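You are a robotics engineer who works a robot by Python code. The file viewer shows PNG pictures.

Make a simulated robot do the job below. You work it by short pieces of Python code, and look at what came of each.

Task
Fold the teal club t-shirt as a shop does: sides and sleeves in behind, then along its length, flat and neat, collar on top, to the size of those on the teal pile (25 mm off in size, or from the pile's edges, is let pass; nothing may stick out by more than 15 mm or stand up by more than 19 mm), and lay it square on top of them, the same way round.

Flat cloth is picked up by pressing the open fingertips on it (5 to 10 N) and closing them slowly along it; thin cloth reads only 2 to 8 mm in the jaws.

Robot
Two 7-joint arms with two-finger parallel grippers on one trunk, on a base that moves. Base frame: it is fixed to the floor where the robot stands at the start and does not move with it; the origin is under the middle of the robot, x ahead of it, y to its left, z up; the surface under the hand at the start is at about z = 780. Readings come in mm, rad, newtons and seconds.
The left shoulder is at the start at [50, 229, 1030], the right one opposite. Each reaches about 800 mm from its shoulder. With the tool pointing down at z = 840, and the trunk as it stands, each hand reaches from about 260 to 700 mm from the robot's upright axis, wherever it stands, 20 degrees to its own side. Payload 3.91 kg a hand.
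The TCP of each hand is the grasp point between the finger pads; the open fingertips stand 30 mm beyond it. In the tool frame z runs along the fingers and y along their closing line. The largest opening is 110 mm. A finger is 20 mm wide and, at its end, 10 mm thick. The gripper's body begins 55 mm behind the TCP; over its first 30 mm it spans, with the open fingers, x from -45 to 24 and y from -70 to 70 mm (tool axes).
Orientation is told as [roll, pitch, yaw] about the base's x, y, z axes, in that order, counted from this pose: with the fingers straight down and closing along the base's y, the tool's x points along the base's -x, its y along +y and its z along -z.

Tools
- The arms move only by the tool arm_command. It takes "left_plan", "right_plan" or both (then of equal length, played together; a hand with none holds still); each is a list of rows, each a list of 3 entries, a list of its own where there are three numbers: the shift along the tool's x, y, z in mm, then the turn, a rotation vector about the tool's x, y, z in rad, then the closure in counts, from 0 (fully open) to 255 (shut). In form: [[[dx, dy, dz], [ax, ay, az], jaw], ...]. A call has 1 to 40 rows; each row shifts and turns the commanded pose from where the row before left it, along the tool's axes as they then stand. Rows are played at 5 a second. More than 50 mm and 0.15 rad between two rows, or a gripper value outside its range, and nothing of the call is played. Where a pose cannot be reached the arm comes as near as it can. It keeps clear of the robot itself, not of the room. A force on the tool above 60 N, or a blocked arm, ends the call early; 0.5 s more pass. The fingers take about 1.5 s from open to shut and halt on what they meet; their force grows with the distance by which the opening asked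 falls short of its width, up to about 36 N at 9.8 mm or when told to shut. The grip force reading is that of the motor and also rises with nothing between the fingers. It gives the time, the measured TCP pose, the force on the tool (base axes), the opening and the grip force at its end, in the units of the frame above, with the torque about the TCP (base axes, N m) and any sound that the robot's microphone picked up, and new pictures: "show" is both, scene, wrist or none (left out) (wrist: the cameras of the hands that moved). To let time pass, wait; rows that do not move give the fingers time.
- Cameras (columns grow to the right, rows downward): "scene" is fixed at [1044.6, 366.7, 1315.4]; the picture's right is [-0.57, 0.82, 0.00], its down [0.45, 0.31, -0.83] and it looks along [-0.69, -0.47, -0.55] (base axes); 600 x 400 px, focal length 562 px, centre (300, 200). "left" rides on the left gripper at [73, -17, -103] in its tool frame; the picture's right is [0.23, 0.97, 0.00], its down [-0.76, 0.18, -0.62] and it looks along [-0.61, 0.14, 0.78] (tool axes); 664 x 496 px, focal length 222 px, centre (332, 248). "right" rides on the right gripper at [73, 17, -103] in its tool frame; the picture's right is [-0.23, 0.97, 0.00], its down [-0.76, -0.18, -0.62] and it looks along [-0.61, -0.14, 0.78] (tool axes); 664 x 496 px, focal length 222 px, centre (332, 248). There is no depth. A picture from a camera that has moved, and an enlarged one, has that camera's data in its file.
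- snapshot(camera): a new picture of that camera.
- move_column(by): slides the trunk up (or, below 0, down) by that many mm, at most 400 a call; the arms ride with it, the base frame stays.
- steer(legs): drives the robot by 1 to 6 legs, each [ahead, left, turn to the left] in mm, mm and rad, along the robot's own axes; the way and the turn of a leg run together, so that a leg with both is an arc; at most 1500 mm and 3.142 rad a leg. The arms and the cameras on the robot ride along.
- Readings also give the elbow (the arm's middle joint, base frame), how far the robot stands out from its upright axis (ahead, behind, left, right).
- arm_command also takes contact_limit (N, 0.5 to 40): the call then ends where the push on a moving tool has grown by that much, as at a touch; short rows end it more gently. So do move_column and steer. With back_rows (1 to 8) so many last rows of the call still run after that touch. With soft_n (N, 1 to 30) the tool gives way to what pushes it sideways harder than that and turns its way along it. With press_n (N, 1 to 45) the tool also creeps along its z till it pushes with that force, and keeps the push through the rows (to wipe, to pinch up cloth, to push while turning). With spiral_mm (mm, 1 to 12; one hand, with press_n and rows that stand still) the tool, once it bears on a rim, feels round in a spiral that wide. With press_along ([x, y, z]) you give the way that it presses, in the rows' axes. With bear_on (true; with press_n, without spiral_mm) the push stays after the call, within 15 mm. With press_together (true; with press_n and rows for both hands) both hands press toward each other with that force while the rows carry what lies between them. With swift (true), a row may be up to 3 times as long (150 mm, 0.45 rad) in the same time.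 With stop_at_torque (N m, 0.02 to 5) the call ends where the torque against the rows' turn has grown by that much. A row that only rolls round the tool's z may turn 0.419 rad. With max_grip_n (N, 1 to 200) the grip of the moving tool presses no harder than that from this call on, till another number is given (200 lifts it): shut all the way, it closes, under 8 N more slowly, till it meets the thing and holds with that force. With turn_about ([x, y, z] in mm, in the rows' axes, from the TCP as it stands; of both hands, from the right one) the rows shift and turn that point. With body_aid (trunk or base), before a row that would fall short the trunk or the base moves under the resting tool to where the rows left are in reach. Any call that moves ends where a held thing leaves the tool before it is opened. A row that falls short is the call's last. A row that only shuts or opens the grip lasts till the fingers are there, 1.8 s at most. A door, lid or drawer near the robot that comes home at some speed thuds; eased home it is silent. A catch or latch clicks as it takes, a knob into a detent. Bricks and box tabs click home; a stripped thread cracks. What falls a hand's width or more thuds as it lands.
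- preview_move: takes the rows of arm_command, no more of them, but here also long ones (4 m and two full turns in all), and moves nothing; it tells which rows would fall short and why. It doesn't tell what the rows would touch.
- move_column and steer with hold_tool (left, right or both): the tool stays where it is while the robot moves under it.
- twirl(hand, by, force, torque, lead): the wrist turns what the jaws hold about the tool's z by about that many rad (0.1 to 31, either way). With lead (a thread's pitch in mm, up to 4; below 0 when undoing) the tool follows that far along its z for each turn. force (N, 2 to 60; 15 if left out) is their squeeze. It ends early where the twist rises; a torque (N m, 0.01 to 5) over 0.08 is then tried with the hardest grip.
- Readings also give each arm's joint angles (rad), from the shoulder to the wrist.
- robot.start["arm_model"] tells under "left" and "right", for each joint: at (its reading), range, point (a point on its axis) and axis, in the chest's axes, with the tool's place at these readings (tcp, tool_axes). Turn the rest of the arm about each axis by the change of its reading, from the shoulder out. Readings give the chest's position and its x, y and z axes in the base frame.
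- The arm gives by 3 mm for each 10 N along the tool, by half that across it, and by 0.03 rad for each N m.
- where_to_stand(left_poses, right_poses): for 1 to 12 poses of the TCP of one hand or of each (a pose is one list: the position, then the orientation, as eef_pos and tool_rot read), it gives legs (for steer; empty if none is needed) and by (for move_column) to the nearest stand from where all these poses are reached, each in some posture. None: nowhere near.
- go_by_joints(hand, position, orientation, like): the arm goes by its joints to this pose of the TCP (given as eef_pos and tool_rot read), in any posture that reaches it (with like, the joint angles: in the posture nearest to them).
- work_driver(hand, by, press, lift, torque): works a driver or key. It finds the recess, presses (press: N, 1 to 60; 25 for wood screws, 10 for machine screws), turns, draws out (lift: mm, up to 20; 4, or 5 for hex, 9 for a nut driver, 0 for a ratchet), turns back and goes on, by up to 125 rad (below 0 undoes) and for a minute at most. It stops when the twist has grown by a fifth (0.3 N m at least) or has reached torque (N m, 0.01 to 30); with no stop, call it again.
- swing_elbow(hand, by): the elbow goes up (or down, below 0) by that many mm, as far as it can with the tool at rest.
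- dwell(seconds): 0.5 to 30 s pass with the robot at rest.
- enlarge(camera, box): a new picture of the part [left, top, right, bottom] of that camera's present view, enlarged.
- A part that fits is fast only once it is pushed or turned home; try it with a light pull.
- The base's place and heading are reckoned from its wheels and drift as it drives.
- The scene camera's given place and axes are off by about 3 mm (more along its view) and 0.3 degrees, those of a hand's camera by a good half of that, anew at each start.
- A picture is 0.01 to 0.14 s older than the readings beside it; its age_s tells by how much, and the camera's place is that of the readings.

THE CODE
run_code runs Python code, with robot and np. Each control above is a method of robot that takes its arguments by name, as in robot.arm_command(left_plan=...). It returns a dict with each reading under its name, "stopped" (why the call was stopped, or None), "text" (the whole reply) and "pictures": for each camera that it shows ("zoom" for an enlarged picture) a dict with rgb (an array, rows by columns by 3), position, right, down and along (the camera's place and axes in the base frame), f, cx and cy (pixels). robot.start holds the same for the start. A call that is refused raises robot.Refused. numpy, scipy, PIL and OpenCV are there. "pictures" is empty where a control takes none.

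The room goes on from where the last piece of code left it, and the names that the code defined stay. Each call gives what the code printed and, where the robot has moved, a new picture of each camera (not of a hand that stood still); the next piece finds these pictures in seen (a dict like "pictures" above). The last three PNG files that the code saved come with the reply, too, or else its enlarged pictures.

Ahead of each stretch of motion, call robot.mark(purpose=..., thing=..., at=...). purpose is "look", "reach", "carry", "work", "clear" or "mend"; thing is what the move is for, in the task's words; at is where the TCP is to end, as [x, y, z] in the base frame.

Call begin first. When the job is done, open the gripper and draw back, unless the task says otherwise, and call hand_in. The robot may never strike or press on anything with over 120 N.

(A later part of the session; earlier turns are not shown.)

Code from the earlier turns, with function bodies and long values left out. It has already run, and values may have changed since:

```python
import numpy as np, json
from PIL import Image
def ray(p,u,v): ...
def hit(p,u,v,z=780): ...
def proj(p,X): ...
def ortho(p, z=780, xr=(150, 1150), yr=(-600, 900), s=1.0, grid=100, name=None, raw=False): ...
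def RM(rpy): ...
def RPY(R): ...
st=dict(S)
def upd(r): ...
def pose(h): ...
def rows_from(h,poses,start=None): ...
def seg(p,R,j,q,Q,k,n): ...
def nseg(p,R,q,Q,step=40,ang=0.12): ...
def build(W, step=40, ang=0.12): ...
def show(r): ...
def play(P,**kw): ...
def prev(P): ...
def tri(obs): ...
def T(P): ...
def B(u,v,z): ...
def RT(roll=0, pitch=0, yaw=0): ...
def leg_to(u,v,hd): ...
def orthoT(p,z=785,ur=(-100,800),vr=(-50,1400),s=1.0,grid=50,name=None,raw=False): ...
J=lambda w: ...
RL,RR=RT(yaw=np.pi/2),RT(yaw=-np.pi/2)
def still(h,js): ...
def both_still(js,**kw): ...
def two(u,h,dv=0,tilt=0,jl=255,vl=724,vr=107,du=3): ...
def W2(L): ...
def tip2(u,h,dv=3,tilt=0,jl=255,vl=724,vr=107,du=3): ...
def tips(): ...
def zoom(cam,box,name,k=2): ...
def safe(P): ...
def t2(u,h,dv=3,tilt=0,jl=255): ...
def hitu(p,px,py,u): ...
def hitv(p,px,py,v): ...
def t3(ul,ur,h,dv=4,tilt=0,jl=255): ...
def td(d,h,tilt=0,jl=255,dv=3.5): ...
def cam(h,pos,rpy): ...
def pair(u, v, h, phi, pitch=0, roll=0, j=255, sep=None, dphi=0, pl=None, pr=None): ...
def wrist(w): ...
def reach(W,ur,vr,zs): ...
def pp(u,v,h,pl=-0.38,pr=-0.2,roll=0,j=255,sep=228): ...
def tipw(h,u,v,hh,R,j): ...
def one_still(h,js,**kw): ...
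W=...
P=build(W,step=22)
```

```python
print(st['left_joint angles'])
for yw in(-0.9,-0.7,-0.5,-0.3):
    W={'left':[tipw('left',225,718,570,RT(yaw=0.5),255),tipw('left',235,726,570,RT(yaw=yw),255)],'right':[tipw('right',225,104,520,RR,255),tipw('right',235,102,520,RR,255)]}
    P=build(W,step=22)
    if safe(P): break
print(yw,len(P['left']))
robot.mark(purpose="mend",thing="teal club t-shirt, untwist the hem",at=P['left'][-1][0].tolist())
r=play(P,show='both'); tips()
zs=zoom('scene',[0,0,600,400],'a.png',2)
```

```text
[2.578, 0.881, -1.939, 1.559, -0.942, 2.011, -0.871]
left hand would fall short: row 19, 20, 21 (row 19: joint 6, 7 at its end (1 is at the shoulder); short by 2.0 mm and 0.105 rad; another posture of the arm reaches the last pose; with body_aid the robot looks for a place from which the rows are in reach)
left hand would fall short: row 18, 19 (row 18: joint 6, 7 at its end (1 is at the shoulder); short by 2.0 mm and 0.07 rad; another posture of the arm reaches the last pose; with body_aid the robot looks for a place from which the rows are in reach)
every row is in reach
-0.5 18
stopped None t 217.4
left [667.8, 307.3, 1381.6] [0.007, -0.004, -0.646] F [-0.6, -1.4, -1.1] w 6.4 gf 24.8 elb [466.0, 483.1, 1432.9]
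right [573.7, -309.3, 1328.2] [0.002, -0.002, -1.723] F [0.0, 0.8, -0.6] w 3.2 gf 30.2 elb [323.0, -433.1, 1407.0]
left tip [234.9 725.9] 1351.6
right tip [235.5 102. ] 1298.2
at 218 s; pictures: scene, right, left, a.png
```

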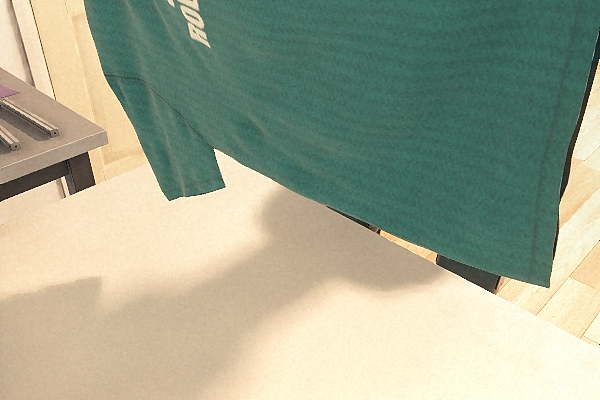

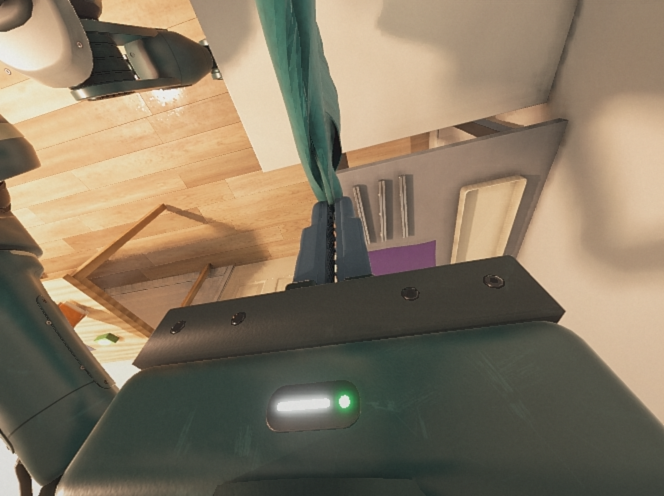

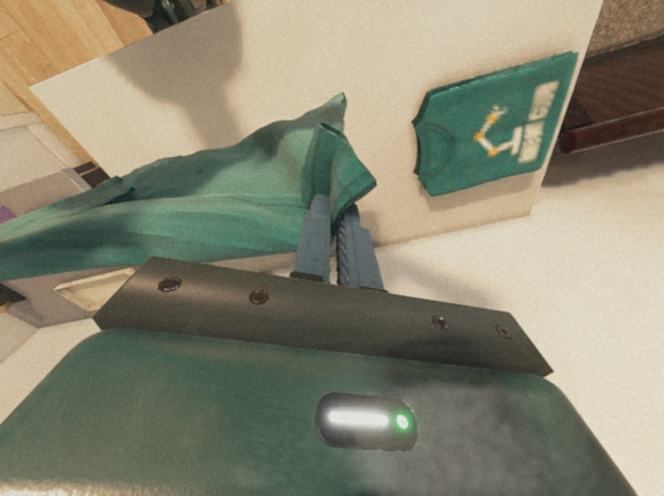

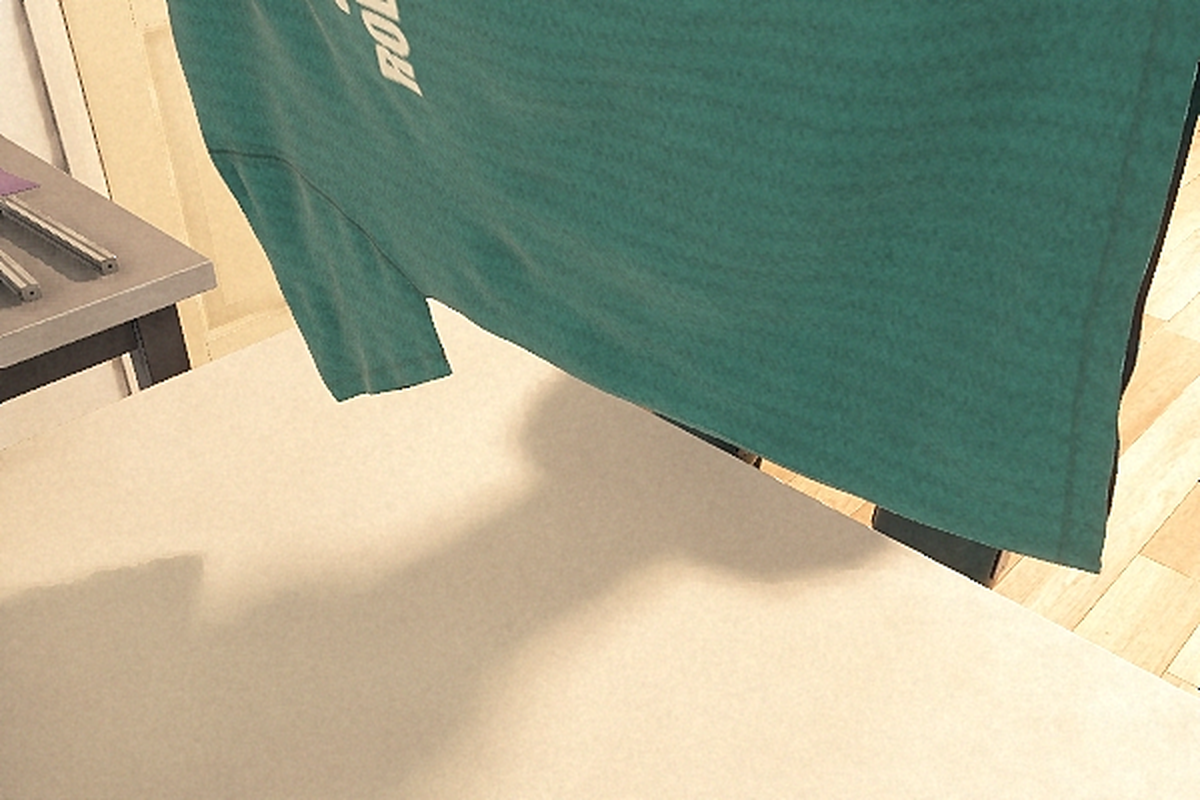

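```python
Sc2=seen['scene']
for n,q in dict(seam=(104,76),tip=(170,200),slv=(226,187),armpit=(214,148),mid=(380,230),hem=(550,286),hemup=(594,30),R=(210,47)).items(): print(n,hitu(Sc2,*q,215),hitu(Sc2,*q,235))
print(st['left_joint angles'],st['right_joint angles'])
```

```text
seam (array([215. ,  78.3]), np.float64(1007.6)) (array([235. , 118.1]), np.float64(1023.6))
tip (array([215. , 209.1]), np.float64(844.9)) (array([235. , 242.1]), np.float64(869.5))
slv (array([215. , 348.8]), np.float64(928.4)) (array([235. , 374.6]), np.float64(948.6))
armpit (array([215. , 331.2]), np.float64(979.0)) (array([235. , 357.9]), np.float64(996.5))
mid (array([215. , 590.3]), np.float64(981.7)) (array([235. , 603.4]), np.float64(999.1))
hem (array([215. , 755.8]), np.float64(1010.0)) (array([235. , 760.3]), np.float64(1025.9))
hemup (array([215. , 733.9]), np.float64(1210.3)) (array([235. , 739.5]), np.float64(1215.7))
R (array([215. , 341.6]), np.float64(1111.0)) (array([235. , 367.7]), np.float64(1121.6))
[2.539, 0.869, -1.937, 1.487, -0.995, 2.011, -3.004] [2.484, 0.967, -1.958, 1.646, -1.044, 1.915, -0.899]
at 218 s; pictures: none, as the robot has not moved
```

```python
def lay(u,h,yl=-0.3,tilt=0,dh=15,vl=732,vr=99,j=255,du=0):
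    return tipw('left',u+du,vl,h+dh,RT(pitch=tilt,yaw=yl),j),tipw('right',u,vr,h,RT(pitch=tilt,yaw=-np.pi/2),j)
P=build(W2([lay(350,495,-0.25,-0.05,dh=22),lay(440,472,-0.1,-0.12),lay(445,456,-0.1,-0.12),lay(385,432,-0.2,-0.05),lay(300,348,-0.3)]),step=16)
print(len(P['left']))
if safe(P):
    robot.mark(purpose="mend",thing="teal club t-shirt, lay it open and flat",at=P['left'][-1][0].tolist())
    r=play(P,show='both'); tips()
    zs=zoom('scene',[0,0,600,400],'a.png',2)
```

```text
28
left hand would fall short: row 14 (row 14: joint 7 at its end (1 is at the shoulder); short by 4.0 mm and 0.0 rad; another posture of the arm reaches the last pose; with body_aid the robot looks for a place from which the rows are in reach)
at 219 s; pictures: scene
```

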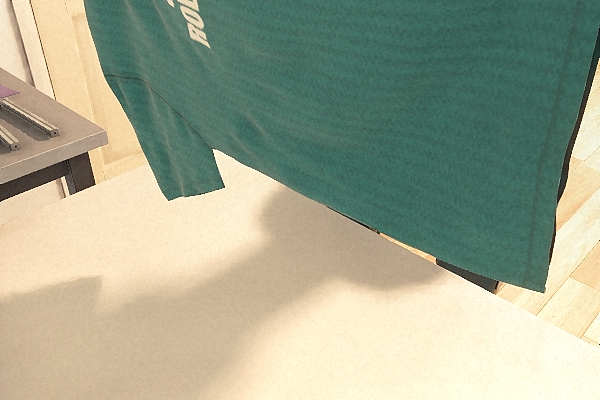

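```python
P=build(W2([lay(350,495,-0.15,-0.05,dh=22),lay(435,472,0.05,-0.14),lay(440,456,0.05,-0.14),lay(380,432,-0.1,-0.05),lay(297,350,-0.25)]),step=16)
print(len(P['left']))
if safe(P):
    robot.mark(purpose="mend",thing="teal club t-shirt, lay it open and flat",at=P['left'][-1][0].tolist())
    r=play(P,show='both'); tips()
    zs=zoom('scene',[0,0,600,400],'a.png',2)
```

```text
28
every row is in reach
stopped None t 225.0
left [728.9, 304.2, 1176.7] [-0.005, 0.0, -0.406] F [-0.2, -0.9, -0.6] w 6.4 gf 24.3 elb [500.1, 500.0, 1364.9]
right [634.6, -322.8, 1157.6] [0.005, -0.002, -1.726] F [0.7, 1.1, -0.7] w 3.2 gf 30.7 elb [358.9, -443.9, 1353.0]
left tip [295.5 731.9] 1146.7
right tip [297.8  97.9] 1127.6
at 225 s; pictures: scene, right, left, a.png
```

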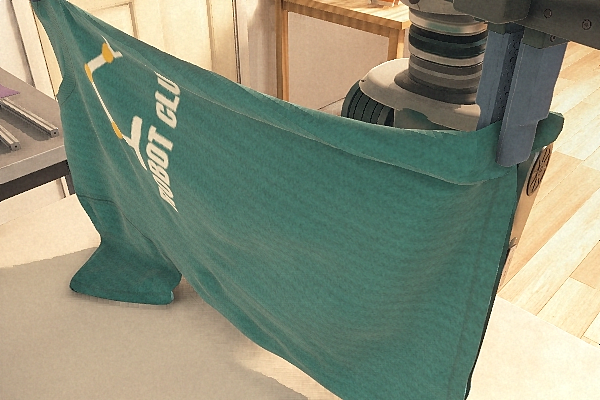

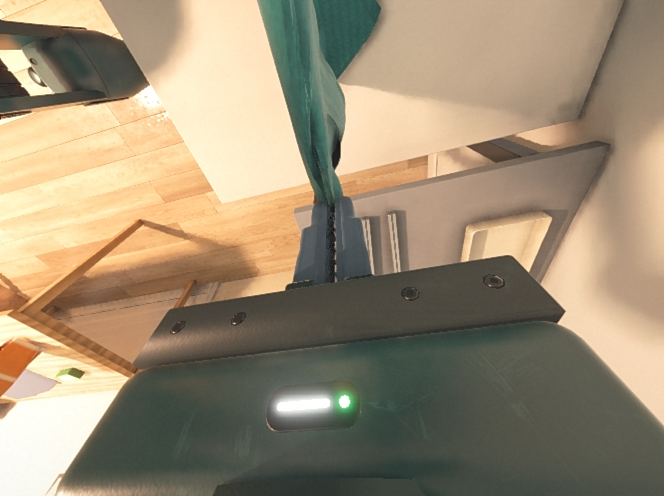

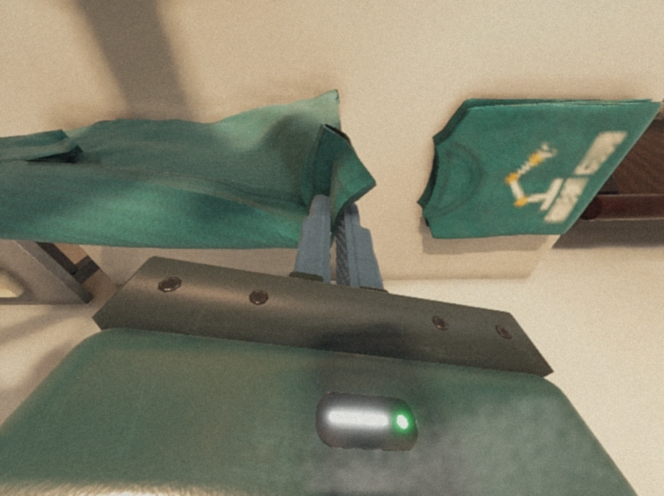

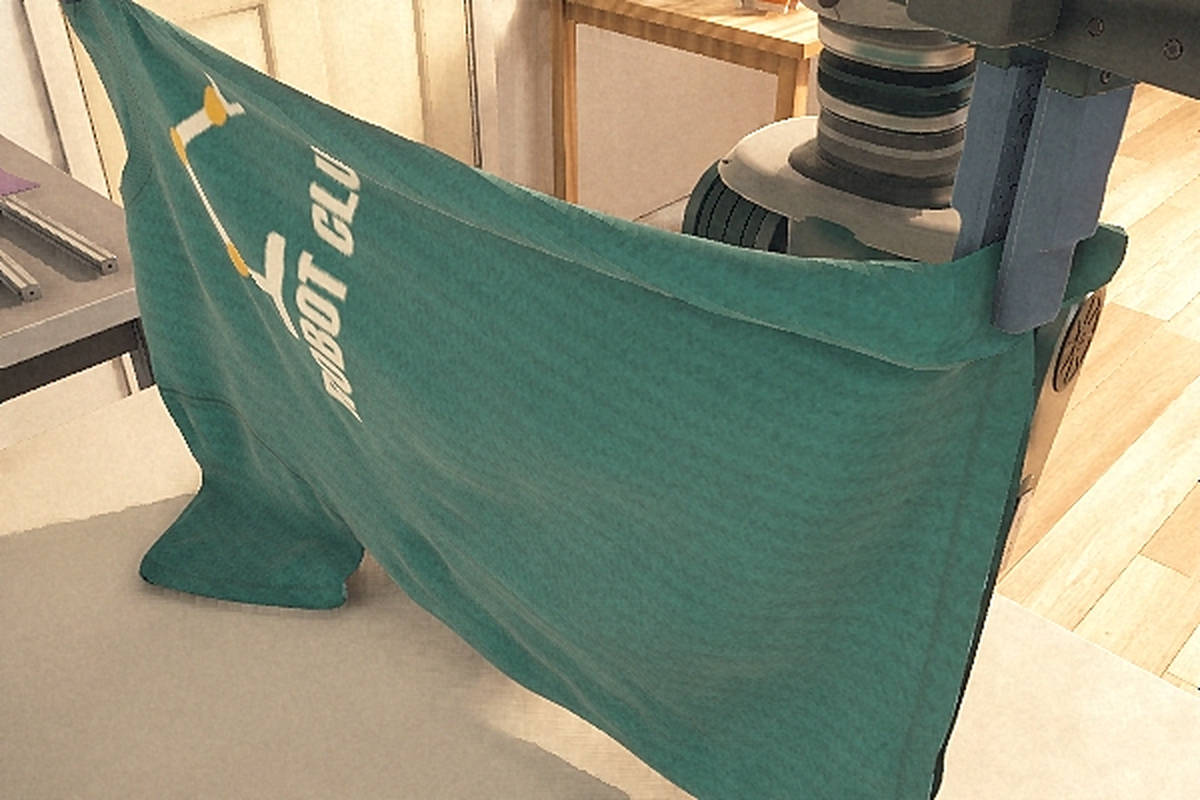

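```python
P=build(W2([lay(280,332,-0.3),lay(205,298,-0.4,0.05),lay(85,170,-0.45,0.2)]),step=15)
print(len(P['left']))
if safe(P):
    robot.mark(purpose="mend",thing="teal club t-shirt, lay it open and flat",at=P['left'][-1][0].tolist())
    r=play(P,show='both'); tips()
    zs=zoom('scene',[0,0,600,400],'a.png',2)
    orthoT(zs,z=789,ur=(0,500),vr=(0,850),s=1.5,name='oS.png')
```

```text
20
every row is in reach
stopped None t 231.8
left [526.5, 336.1, 997.3] [-0.091, 0.182, -0.612] F [0.1, -0.6, -0.7] w 6.2 gf 24.1 elb [408.0, 574.1, 1266.0]
right [429.3, -290.2, 978.5] [-0.199, 0.002, -1.726] F [0.5, 0.7, -0.1] w 3.2 gf 30.2 elb [252.1, -483.0, 1260.9]
left tip [ 84.6 732.8] 967.9
right tip [83.9 99.1] 949.1
at 232 s; pictures: scene, right, left, a.png, oS.png
```

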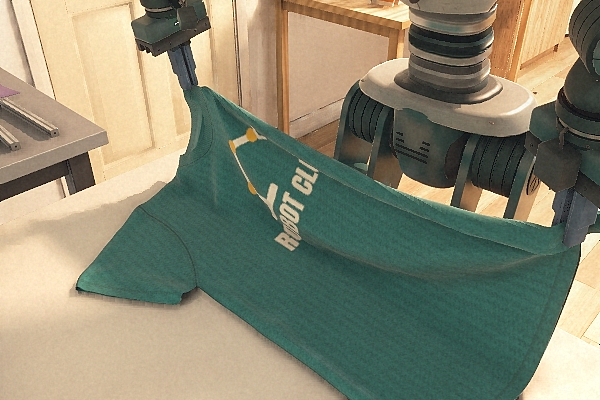

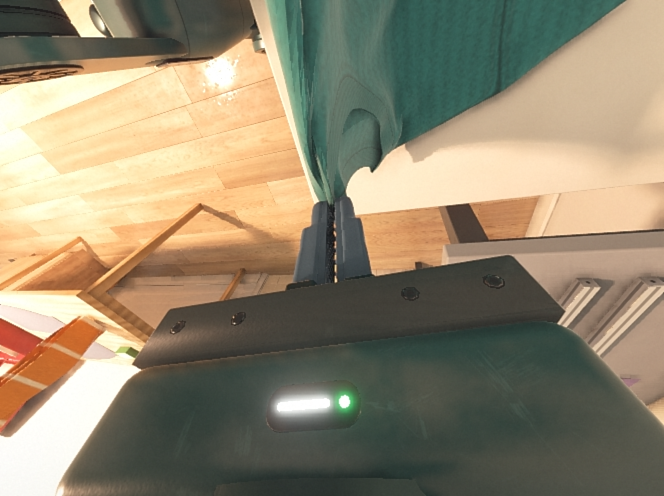

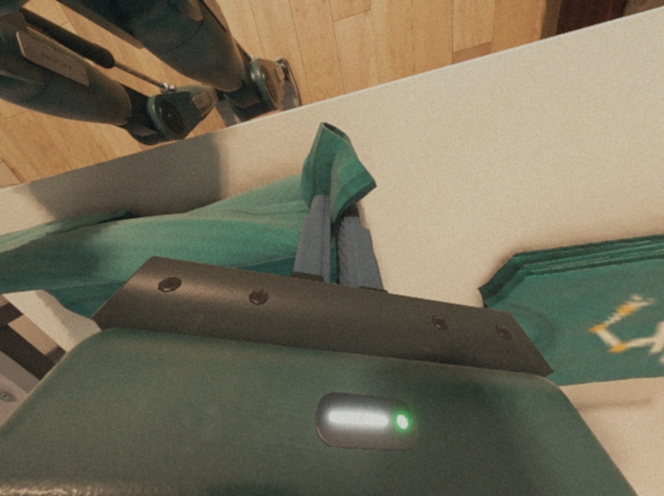

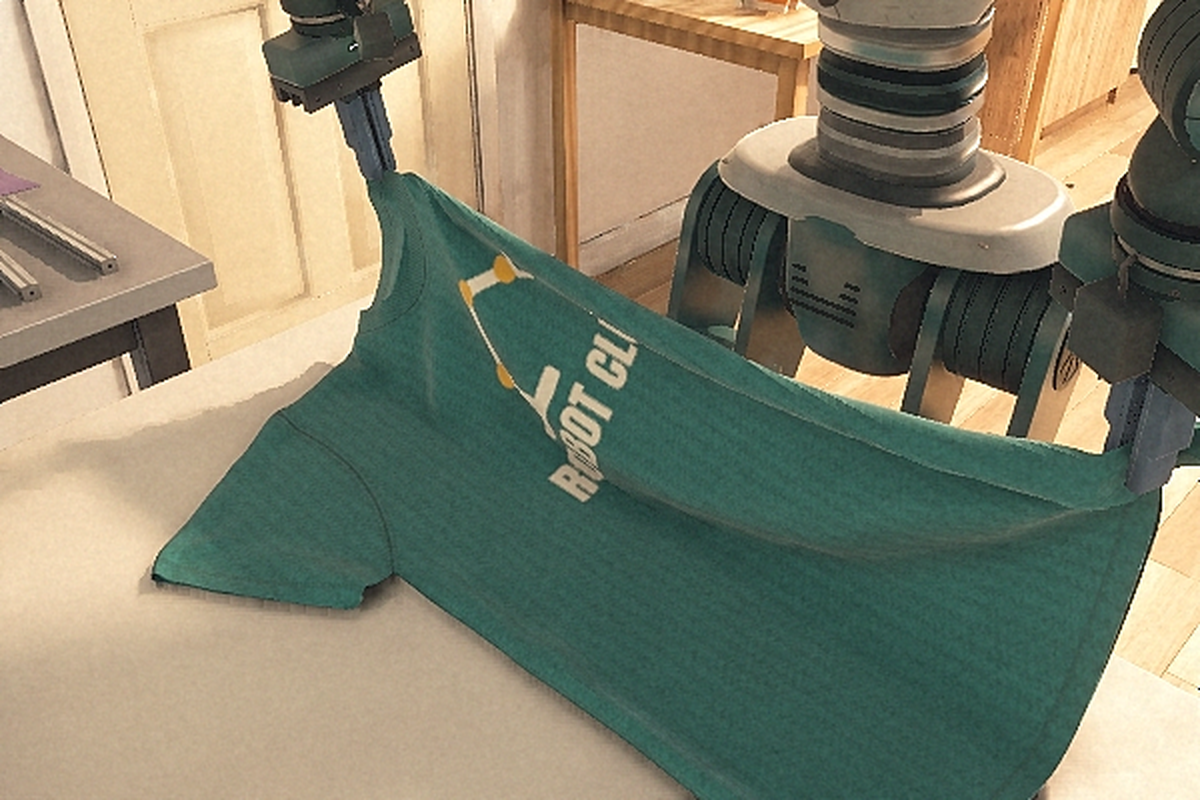

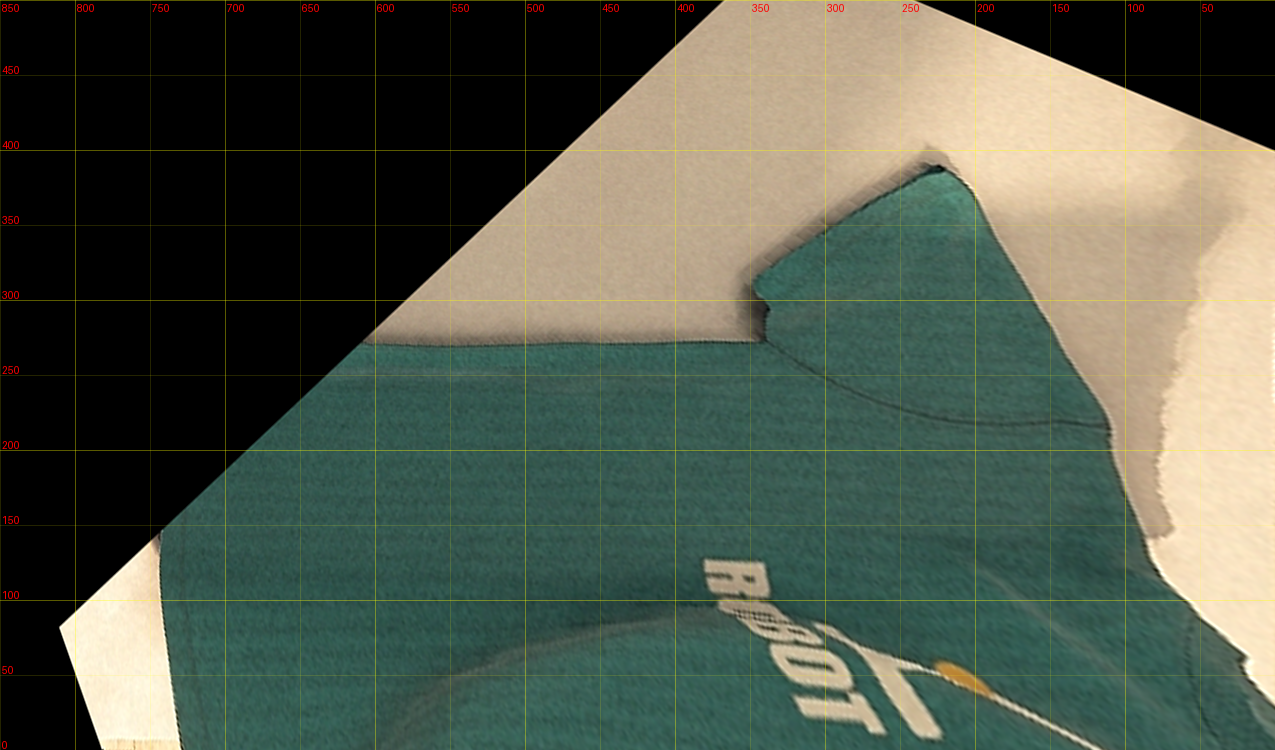

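```python
P=build(W2([lay(35,110,-0.45,0.25,dh=8),lay(15,25,-0.45,0.2,dh=0)]),step=15)
print(len(P['left']))
if safe(P):
    r=play(P); tips()
    P=build(W2([lay(15,26,-0.45,0.2,dh=0,j=J(25)),lay(15,32,-0.45,0.18,dh=0,j=J(45)),lay(25,95,-0.4,0.1,dh=0,j=J(50)),lay(160,70,np.pi/2,0,dh=0,j=J(50),vl=722,vr=125)]),step=25,ang=0.14)
    if safe(P):
        robot.mark(purpose="reach",thing="teal club t-shirt, far fold line",at=P['left'][-1][0].tolist())
        r=play(P,show='both'); tips()
        zs=zoom('scene',[0,100,600,400],'a.png',2)
        a=orthoT(r['pictures']['left'],z=785,ur=(-30,420),vr=(580,840),s=2,grid=25); b=orthoT(r['pictures']['right'],z=781,ur=(-30,420),vr=(20,280),s=2,grid=25)
        I=Image.new('RGB',(a.width*2,a.height)); I.paste(a,(0,0)); I.paste(b,(a.width,0)); I.save('oP.png')
        orthoT(r['pictures']['scene'],z=789,ur=(-50,450),vr=(0,850),s=1.5,name='oS.png')
```

```text
13
every row is in reach
stopped None t 235.5
left [457.9, 346.3, 836.8] [-0.089, 0.182, -0.609] F [-0.1, 0.3, 0.1] w 6.2 gf 23.3 elb [431.0, 562.0, 1216.1]
right [360.8, -278.9, 832.7] [-0.208, -0.002, -1.724] F [0.2, 0.1, 0.0] w 3.2 gf 30.2 elb [271.9, -476.9, 1211.0]
left tip [ 15.2 732.4] 807.4
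right tip [14.2 99.7] 803.3
every row is in reach
stopped None t 240.2
left [593.2, 313.9, 882.0] [-0.003, -0.003, 1.417] F [0.0, 0.0, -0.5] w 50.8 gf 0.1 elb [466.2, 543.9, 1218.1]
right [502.9, -275.3, 878.6] [0.0, 0.002, -1.723] F [0.1, -0.1, -0.4] w 48.2 gf 0.0 elb [323.2, -468.0, 1213.9]
left tip [160.  721.1] 852.0
right tip [160.3 125. ] 848.6
at 240 s; pictures: scene, right, left, a.png, oP.png, oS.png
```

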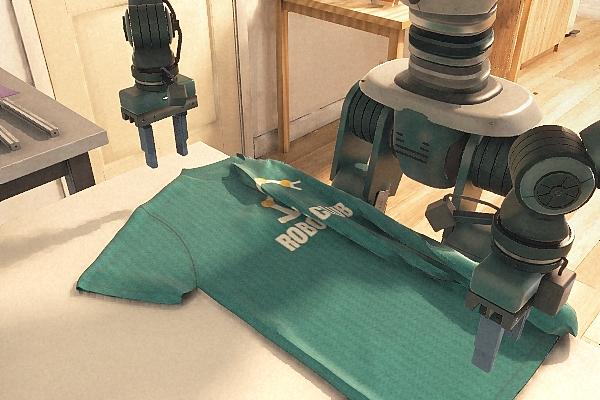

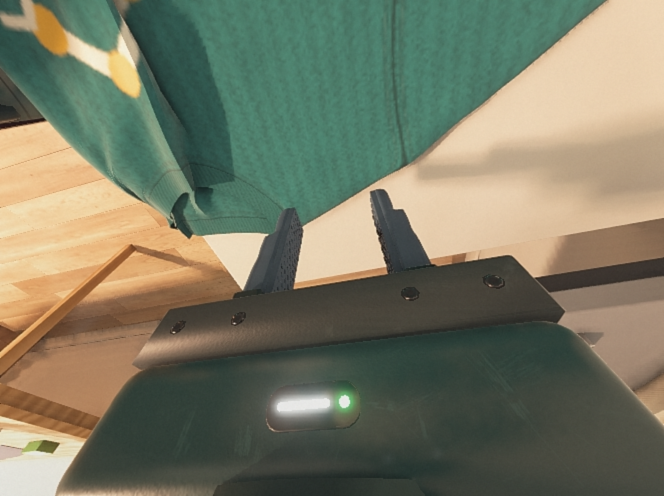

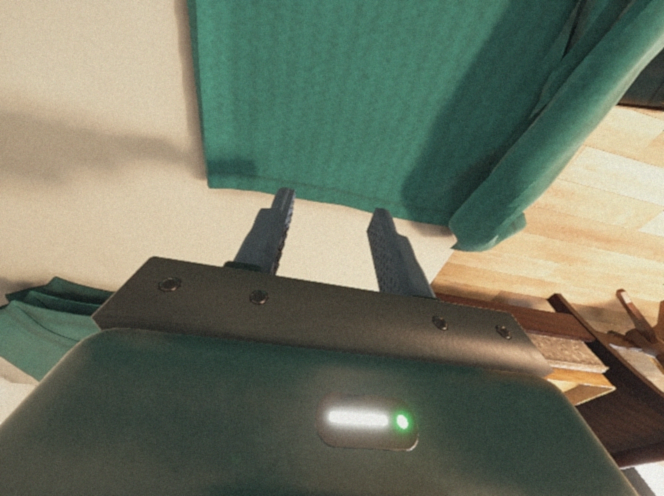

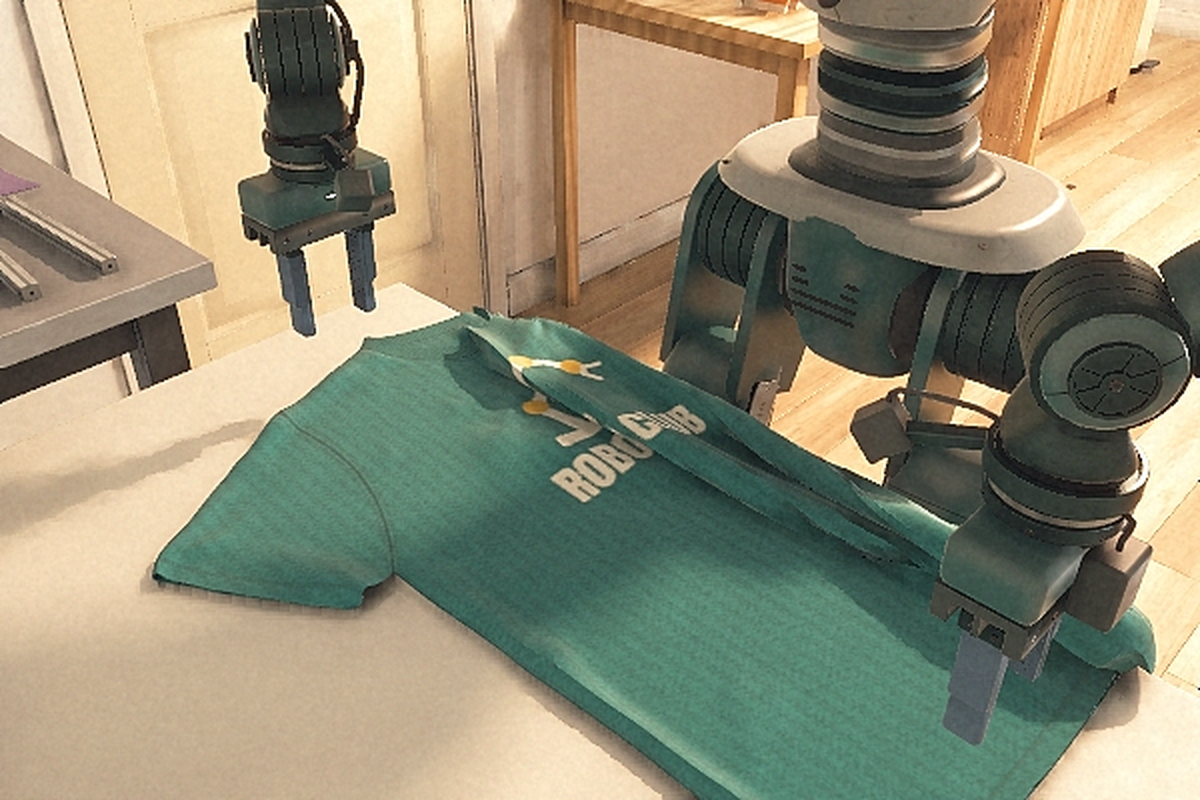

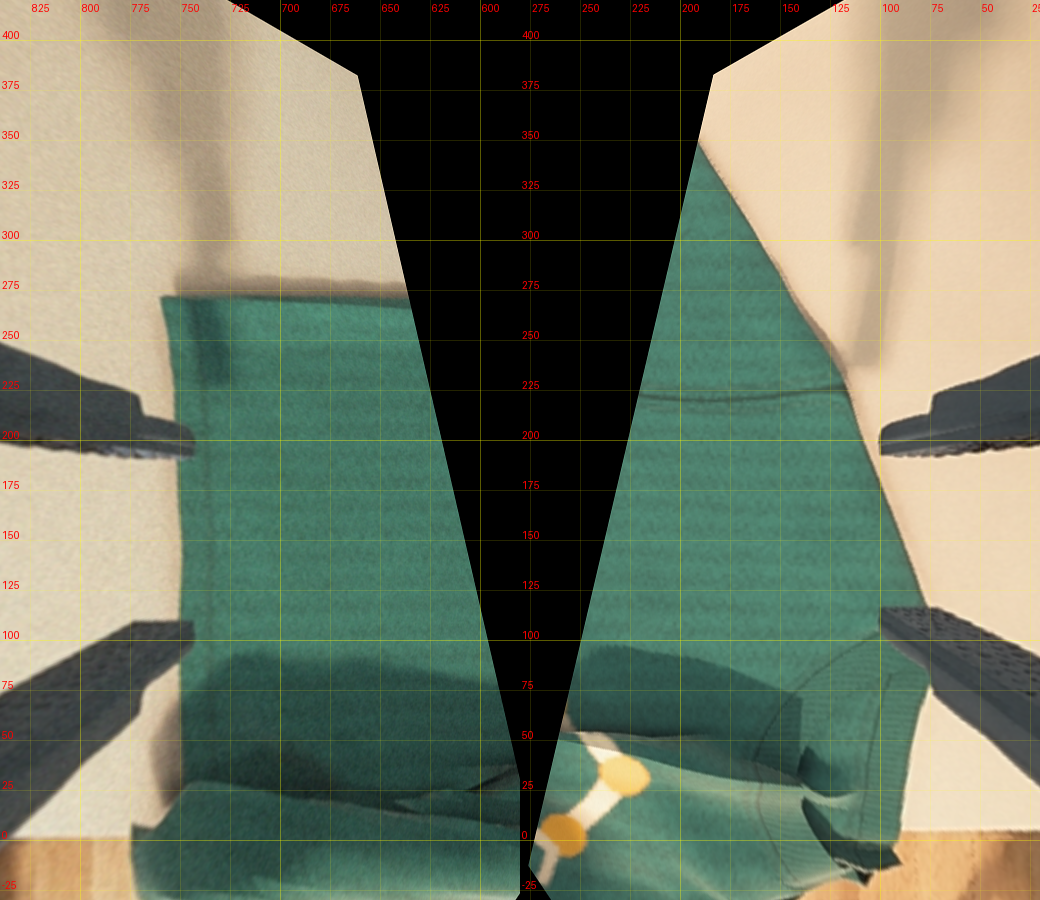

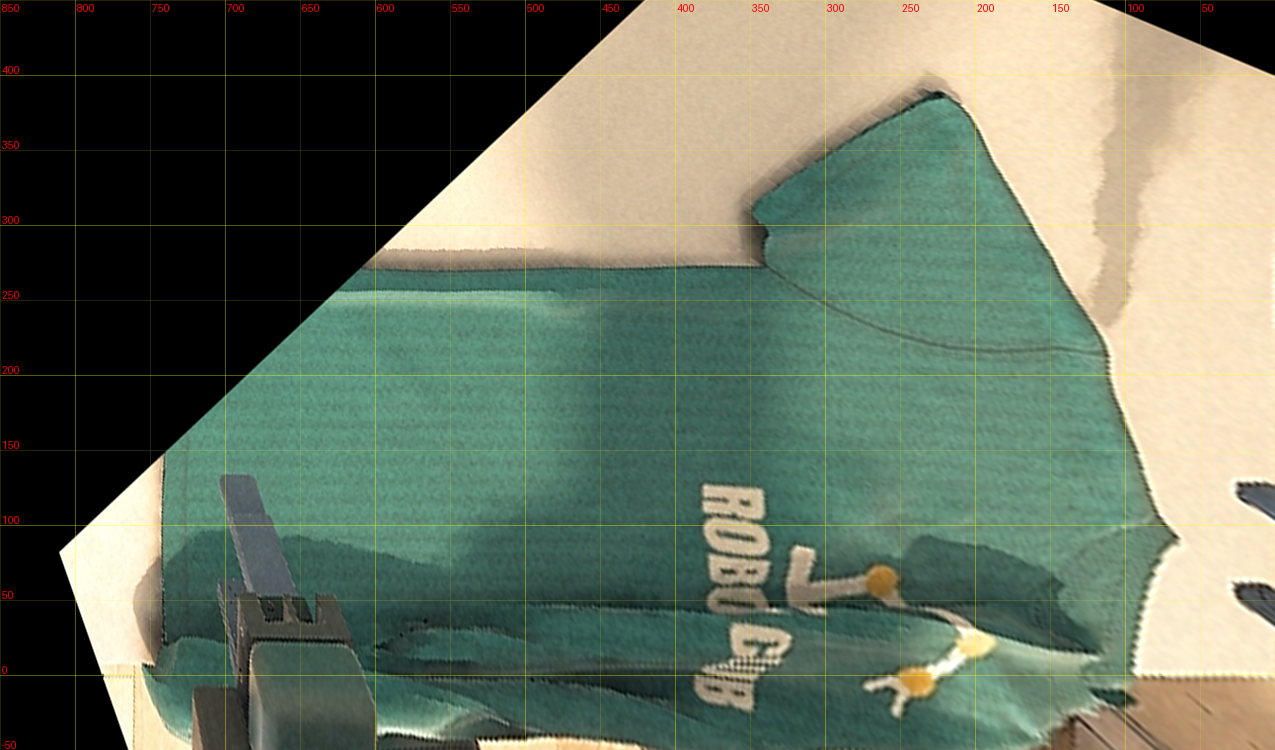

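```python
W={'left':[tipw('left',168,726,6,RL,J(50))],'right':[tipw('right',153,117,6,RR,J(50))]}
r=play(build(W,step=22))
r=both_still([J(50)]*5,press_n=7)
if min(st['left_wrist_force'][2],st['right_wrist_force'][2])<4: r=both_still([J(50)]*3,press_n=7)
if min(st['left_wrist_force'][2],st['right_wrist_force'][2])>4:
    robot.mark(purpose="work",thing="teal club t-shirt, pinch far fold line",at=st['left_eef_pos'])
    r=both_still([J(w) for w in(44,38,32,26,20,0)],press_n=7,show='both'); tips()
```

```text
stopped None t 241.3
left [601.5, 318.3, 818.2] [0.005, 0.002, 1.415] F [-0.3, 0.2, 0.0] w 50.8 gf 0.1 elb [483.9, 525.8, 1191.2]
right [494.4, -283.0, 814.1] [0.0, 0.0, -1.723] F [0.3, 0.1, 0.3] w 48.2 gf 0.0 elb [338.0, -459.2, 1191.0]
stopped None t 242.4
left [602.2, 317.7, 811.2] [0.004, 0.0, 1.414] F [-1.4, 1.2, 11.1] w 49.8 gf 0.0 elb [487.1, 523.2, 1186.9]
right [494.5, -283.1, 808.0] [-0.002, 0.0, -1.723] F [0.0, -0.3, 7.5] w 48.2 gf 0.0 elb [341.1, -457.1, 1188.0]
stopped None t 250.4
left [601.7, 317.4, 811.3] [-0.002, 0.0, 1.416] F [-2.1, -0.2, 7.6] w 4.0 gf 8.7 elb [486.1, 522.9, 1187.1]
right [494.9, -282.4, 807.9] [0.003, 0.0, -1.719] F [0.9, 0.7, 7.1] w 3.6 gf 35.4 elb [339.9, -457.2, 1187.0]
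left tip [167.9 725.8] 781.3
right tip [153.5 116.7] 777.9
at 250 s; pictures: scene, right, left
```

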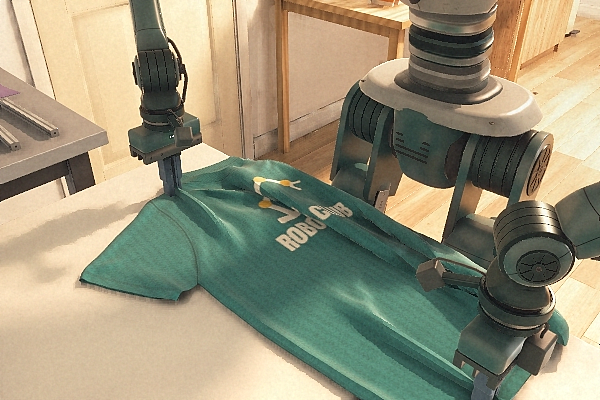

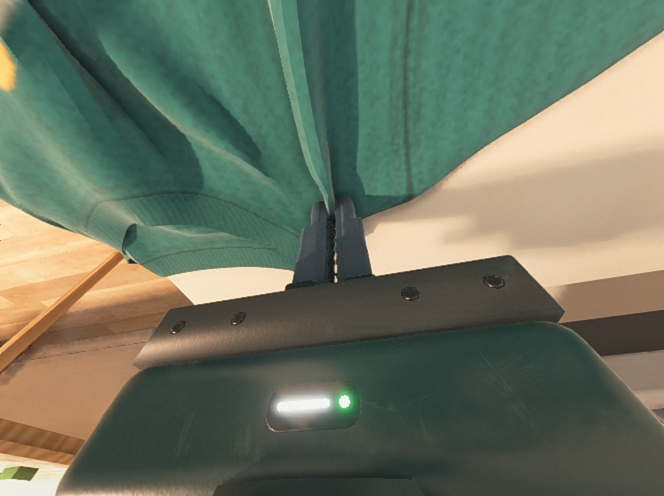

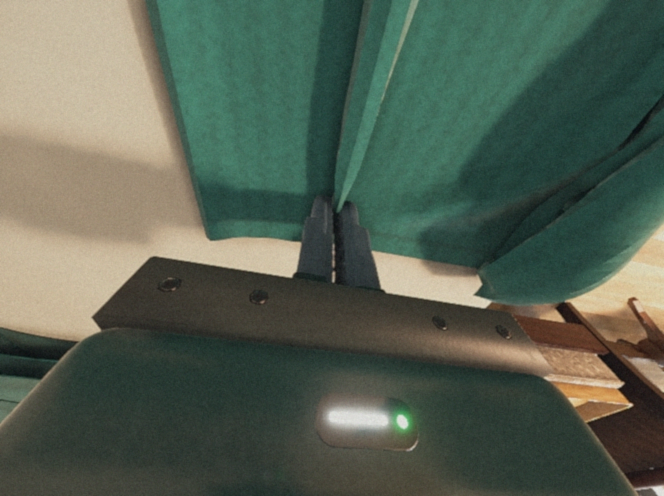

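```python
VL,VR=730,113
def f2(ul,ur,h,dv=0,tilt=0,j=255):
    return tipw('left',ul,VL+dv,h,RT(pitch=tilt,yaw=np.pi/2),j),tipw('right',ur,VR-dv,h,RT(pitch=tilt,yaw=-np.pi/2),j)
P=build(W2([f2(180,168,60,-2),f2(245,245,300,0),f2(245,245,548,0)]),step=22)
print(len(P['left']))
if safe(P):
    robot.mark(purpose="work",thing="teal club t-shirt, fold sides under",at=P['left'][-1][0].tolist())
    r=play(P,show='both'); tips()
    zs=zoom('scene',[0,0,600,400],'a.png',2)
```

```text
27
every row is in reach
stopped None t 256.4
left [680.6, 310.4, 1357.8] [0.003, 0.002, 1.415] F [-0.6, -0.7, -1.0] w 4.0 gf 8.1 elb [481.2, 488.8, 1411.1]
right [585.1, -300.0, 1353.4] [-0.002, -0.004, -1.728] F [0.5, 0.6, -0.7] w 3.6 gf 36.8 elb [344.2, -422.1, 1411.9]
left tip [246.8 730.8] 1327.8
right tip [245.2 112.9] 1323.4
at 257 s; pictures: scene, right, left, a.png
```

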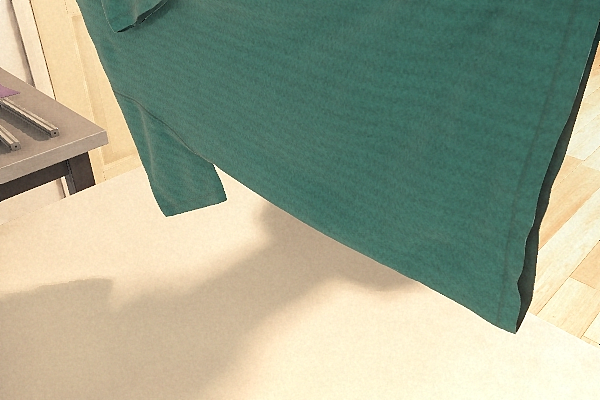

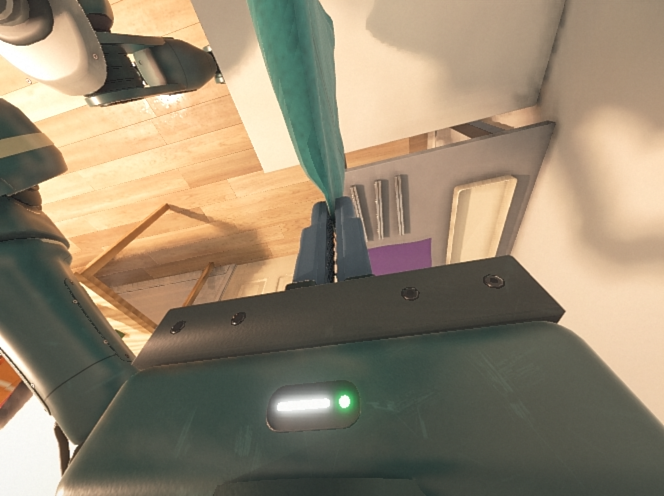

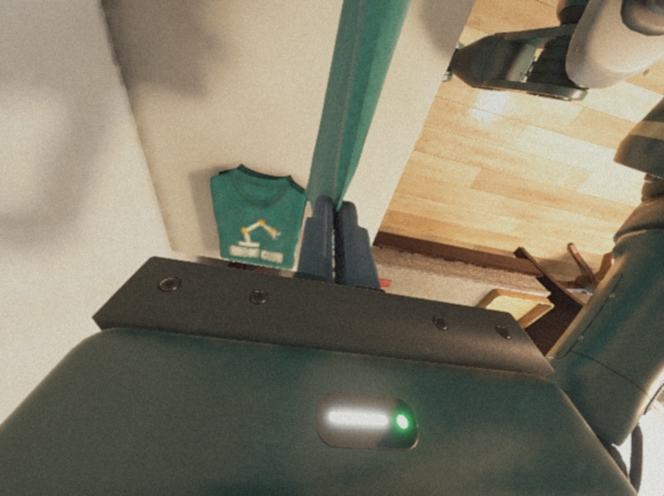

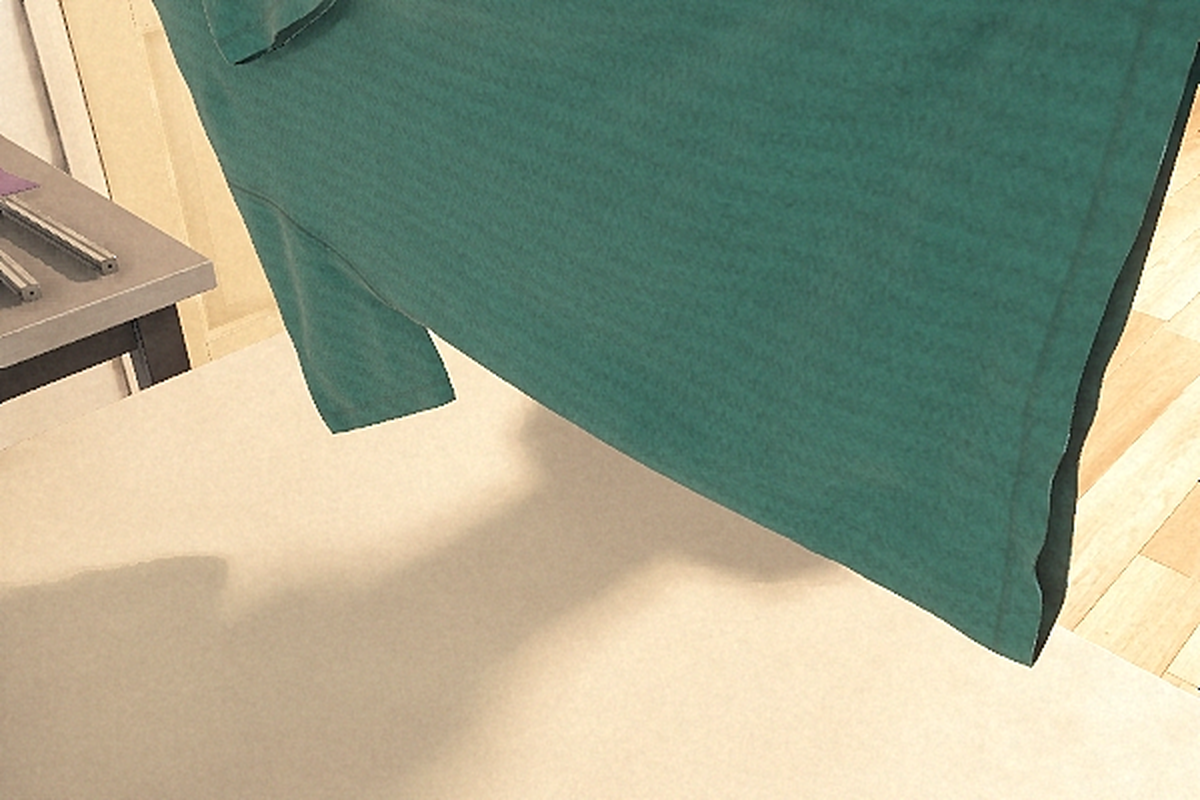

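```python
Sc2=seen['scene']
for n,q in dict(tip=(167,216),slv=(228,199),armpit=(213,164),mid=(350,247),hem=(516,333),fartip=(119,32)).items(): print(n,hitu(Sc2,*q,230),hitu(Sc2,*q,245))
P=build(W2([f2(360,360,530,4),f2(430,430,508,4,-0.06),f2(434,434,494,4,-0.06),f2(366,366,470,4),f2(290,290,392,4)]),step=16)
print(len(P['left'])); ok=safe(P)
```

```text
tip (array([230. , 218.6]), np.float64(827.4)) (array([245., 244.]), np.float64(847.3))
slv (array([230. , 370.1]), np.float64(926.5)) (array([245. , 389.3]), np.float64(942.4))
armpit (array([230. , 346.1]), np.float64(967.8)) (array([245. , 366.3]), np.float64(981.9))
mid (array([230. , 565.7]), np.float64(955.5)) (array([245. , 576.9]), np.float64(970.1))
hem (array([230. , 745.3]), np.float64(960.4)) (array([245. , 749.2]), np.float64(974.9))
fartip (array([230. , 172.8]), np.float64(1096.2)) (array([245. , 200.1]), np.float64(1105.1))
26
every row is in reach
at 257 s; pictures: scene
```

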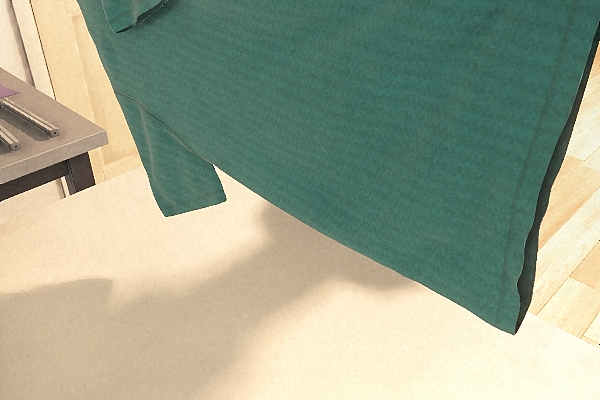

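```python
P=build(W2([f2(360,360,535,4),f2(430,430,516,4,-0.08),f2(436,436,502,4,-0.08),f2(366,366,474,4),f2(290,290,392,4)]),step=15)
if safe(P):
    robot.mark(purpose="work",thing="teal club t-shirt, lay near sleeve flat",at=P['left'][-1][0].tolist())
    r=play(P,show='both'); tips()
    zs=zoom('scene',[0,0,600,400],'a.png',2)
```

```text
every row is in reach
stopped None t 263.5
left [722.9, 307.0, 1204.2] [0.0, -0.007, 1.421] F [-0.3, -1.3, -0.7] w 4.0 gf 8.5 elb [495.0, 501.0, 1371.9]
right [627.9, -310.3, 1200.4] [0.002, 0.0, -1.721] F [0.1, 1.0, -1.2] w 3.6 gf 36.2 elb [354.8, -437.0, 1373.2]
left tip [289.2 734.1] 1174.2
right tip [289.2 109.3] 1170.4
at 264 s; pictures: scene, right, left, a.png
```

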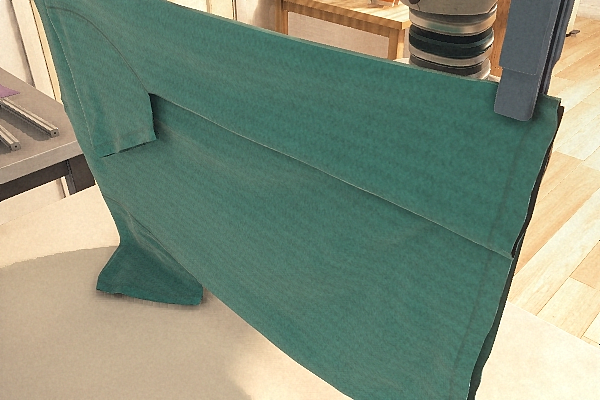

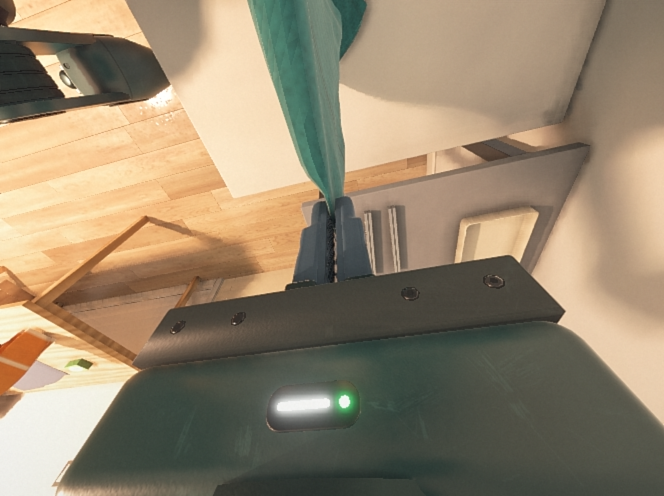

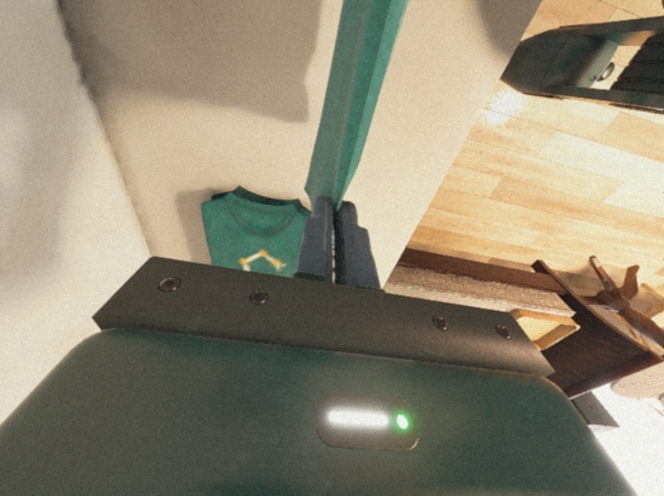

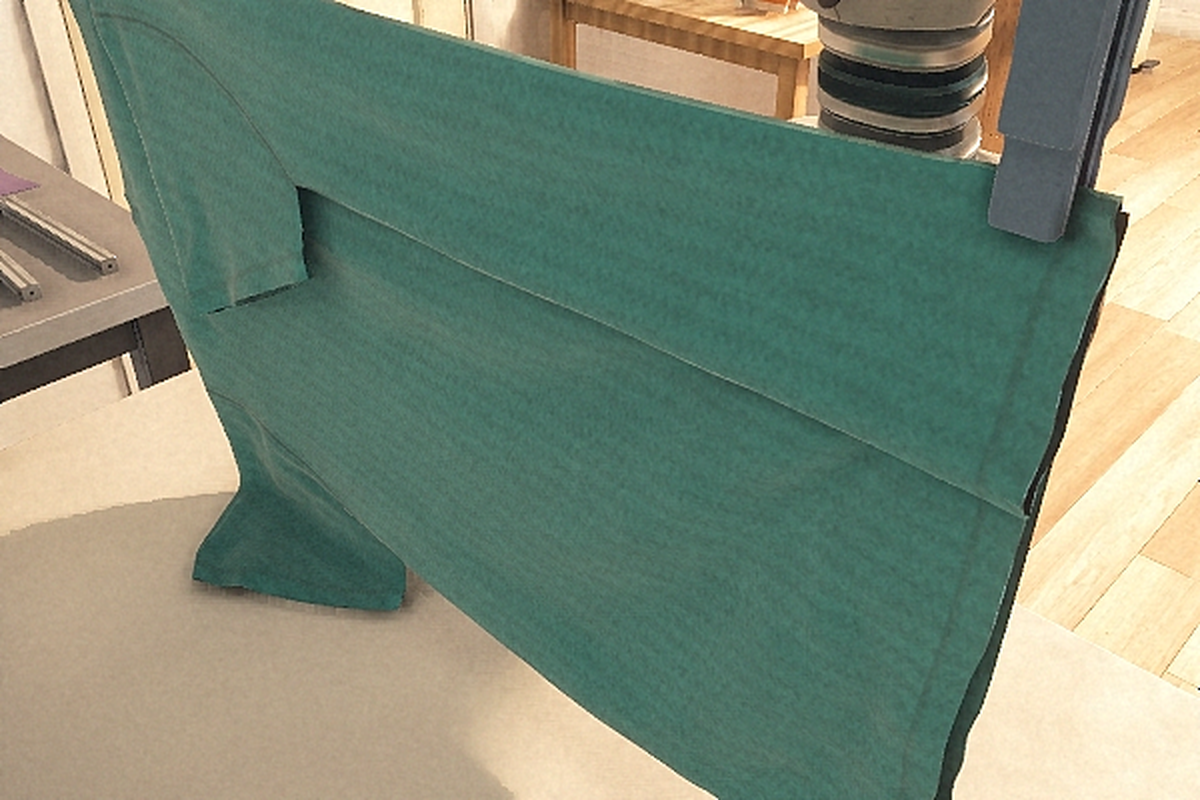

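```python
P=build(W2([f2(278,276,374,4),f2(215,205,346,4),f2(180,160,316,4)]),step=14)
if safe(P):
    robot.mark(purpose="work",thing="teal club t-shirt, lay near side flat",at=P['left'][-1][0].tolist())
    r=play(P,show='both'); tips()
    zs=zoom('scene',[60,200,300,360],'a.png',2); zs2=zoom('scene',[220,260,430,400],'b.png',2)
    orthoT(r['pictures']['scene'],z=789,ur=(100,480),vr=(0,850),s=1.5,name='oS.png')
```

```text
every row is in reach
stopped None t 268.1
left [615.5, 322.9, 1127.6] [-0.002, 0.005, 1.419] F [-0.4, -1.6, -0.8] w 4.0 gf 8.1 elb [430.0, 561.0, 1309.8]
right [500.8, -290.7, 1123.8] [0.0, 0.004, -1.726] F [0.6, 1.2, -0.9] w 3.6 gf 35.4 elb [264.9, -479.1, 1305.9]
left tip [180.7 733.1] 1097.6
right tip [160.5 109.5] 1093.8
at 269 s; pictures: scene, right, left, a.png, b.png, oS.png
```

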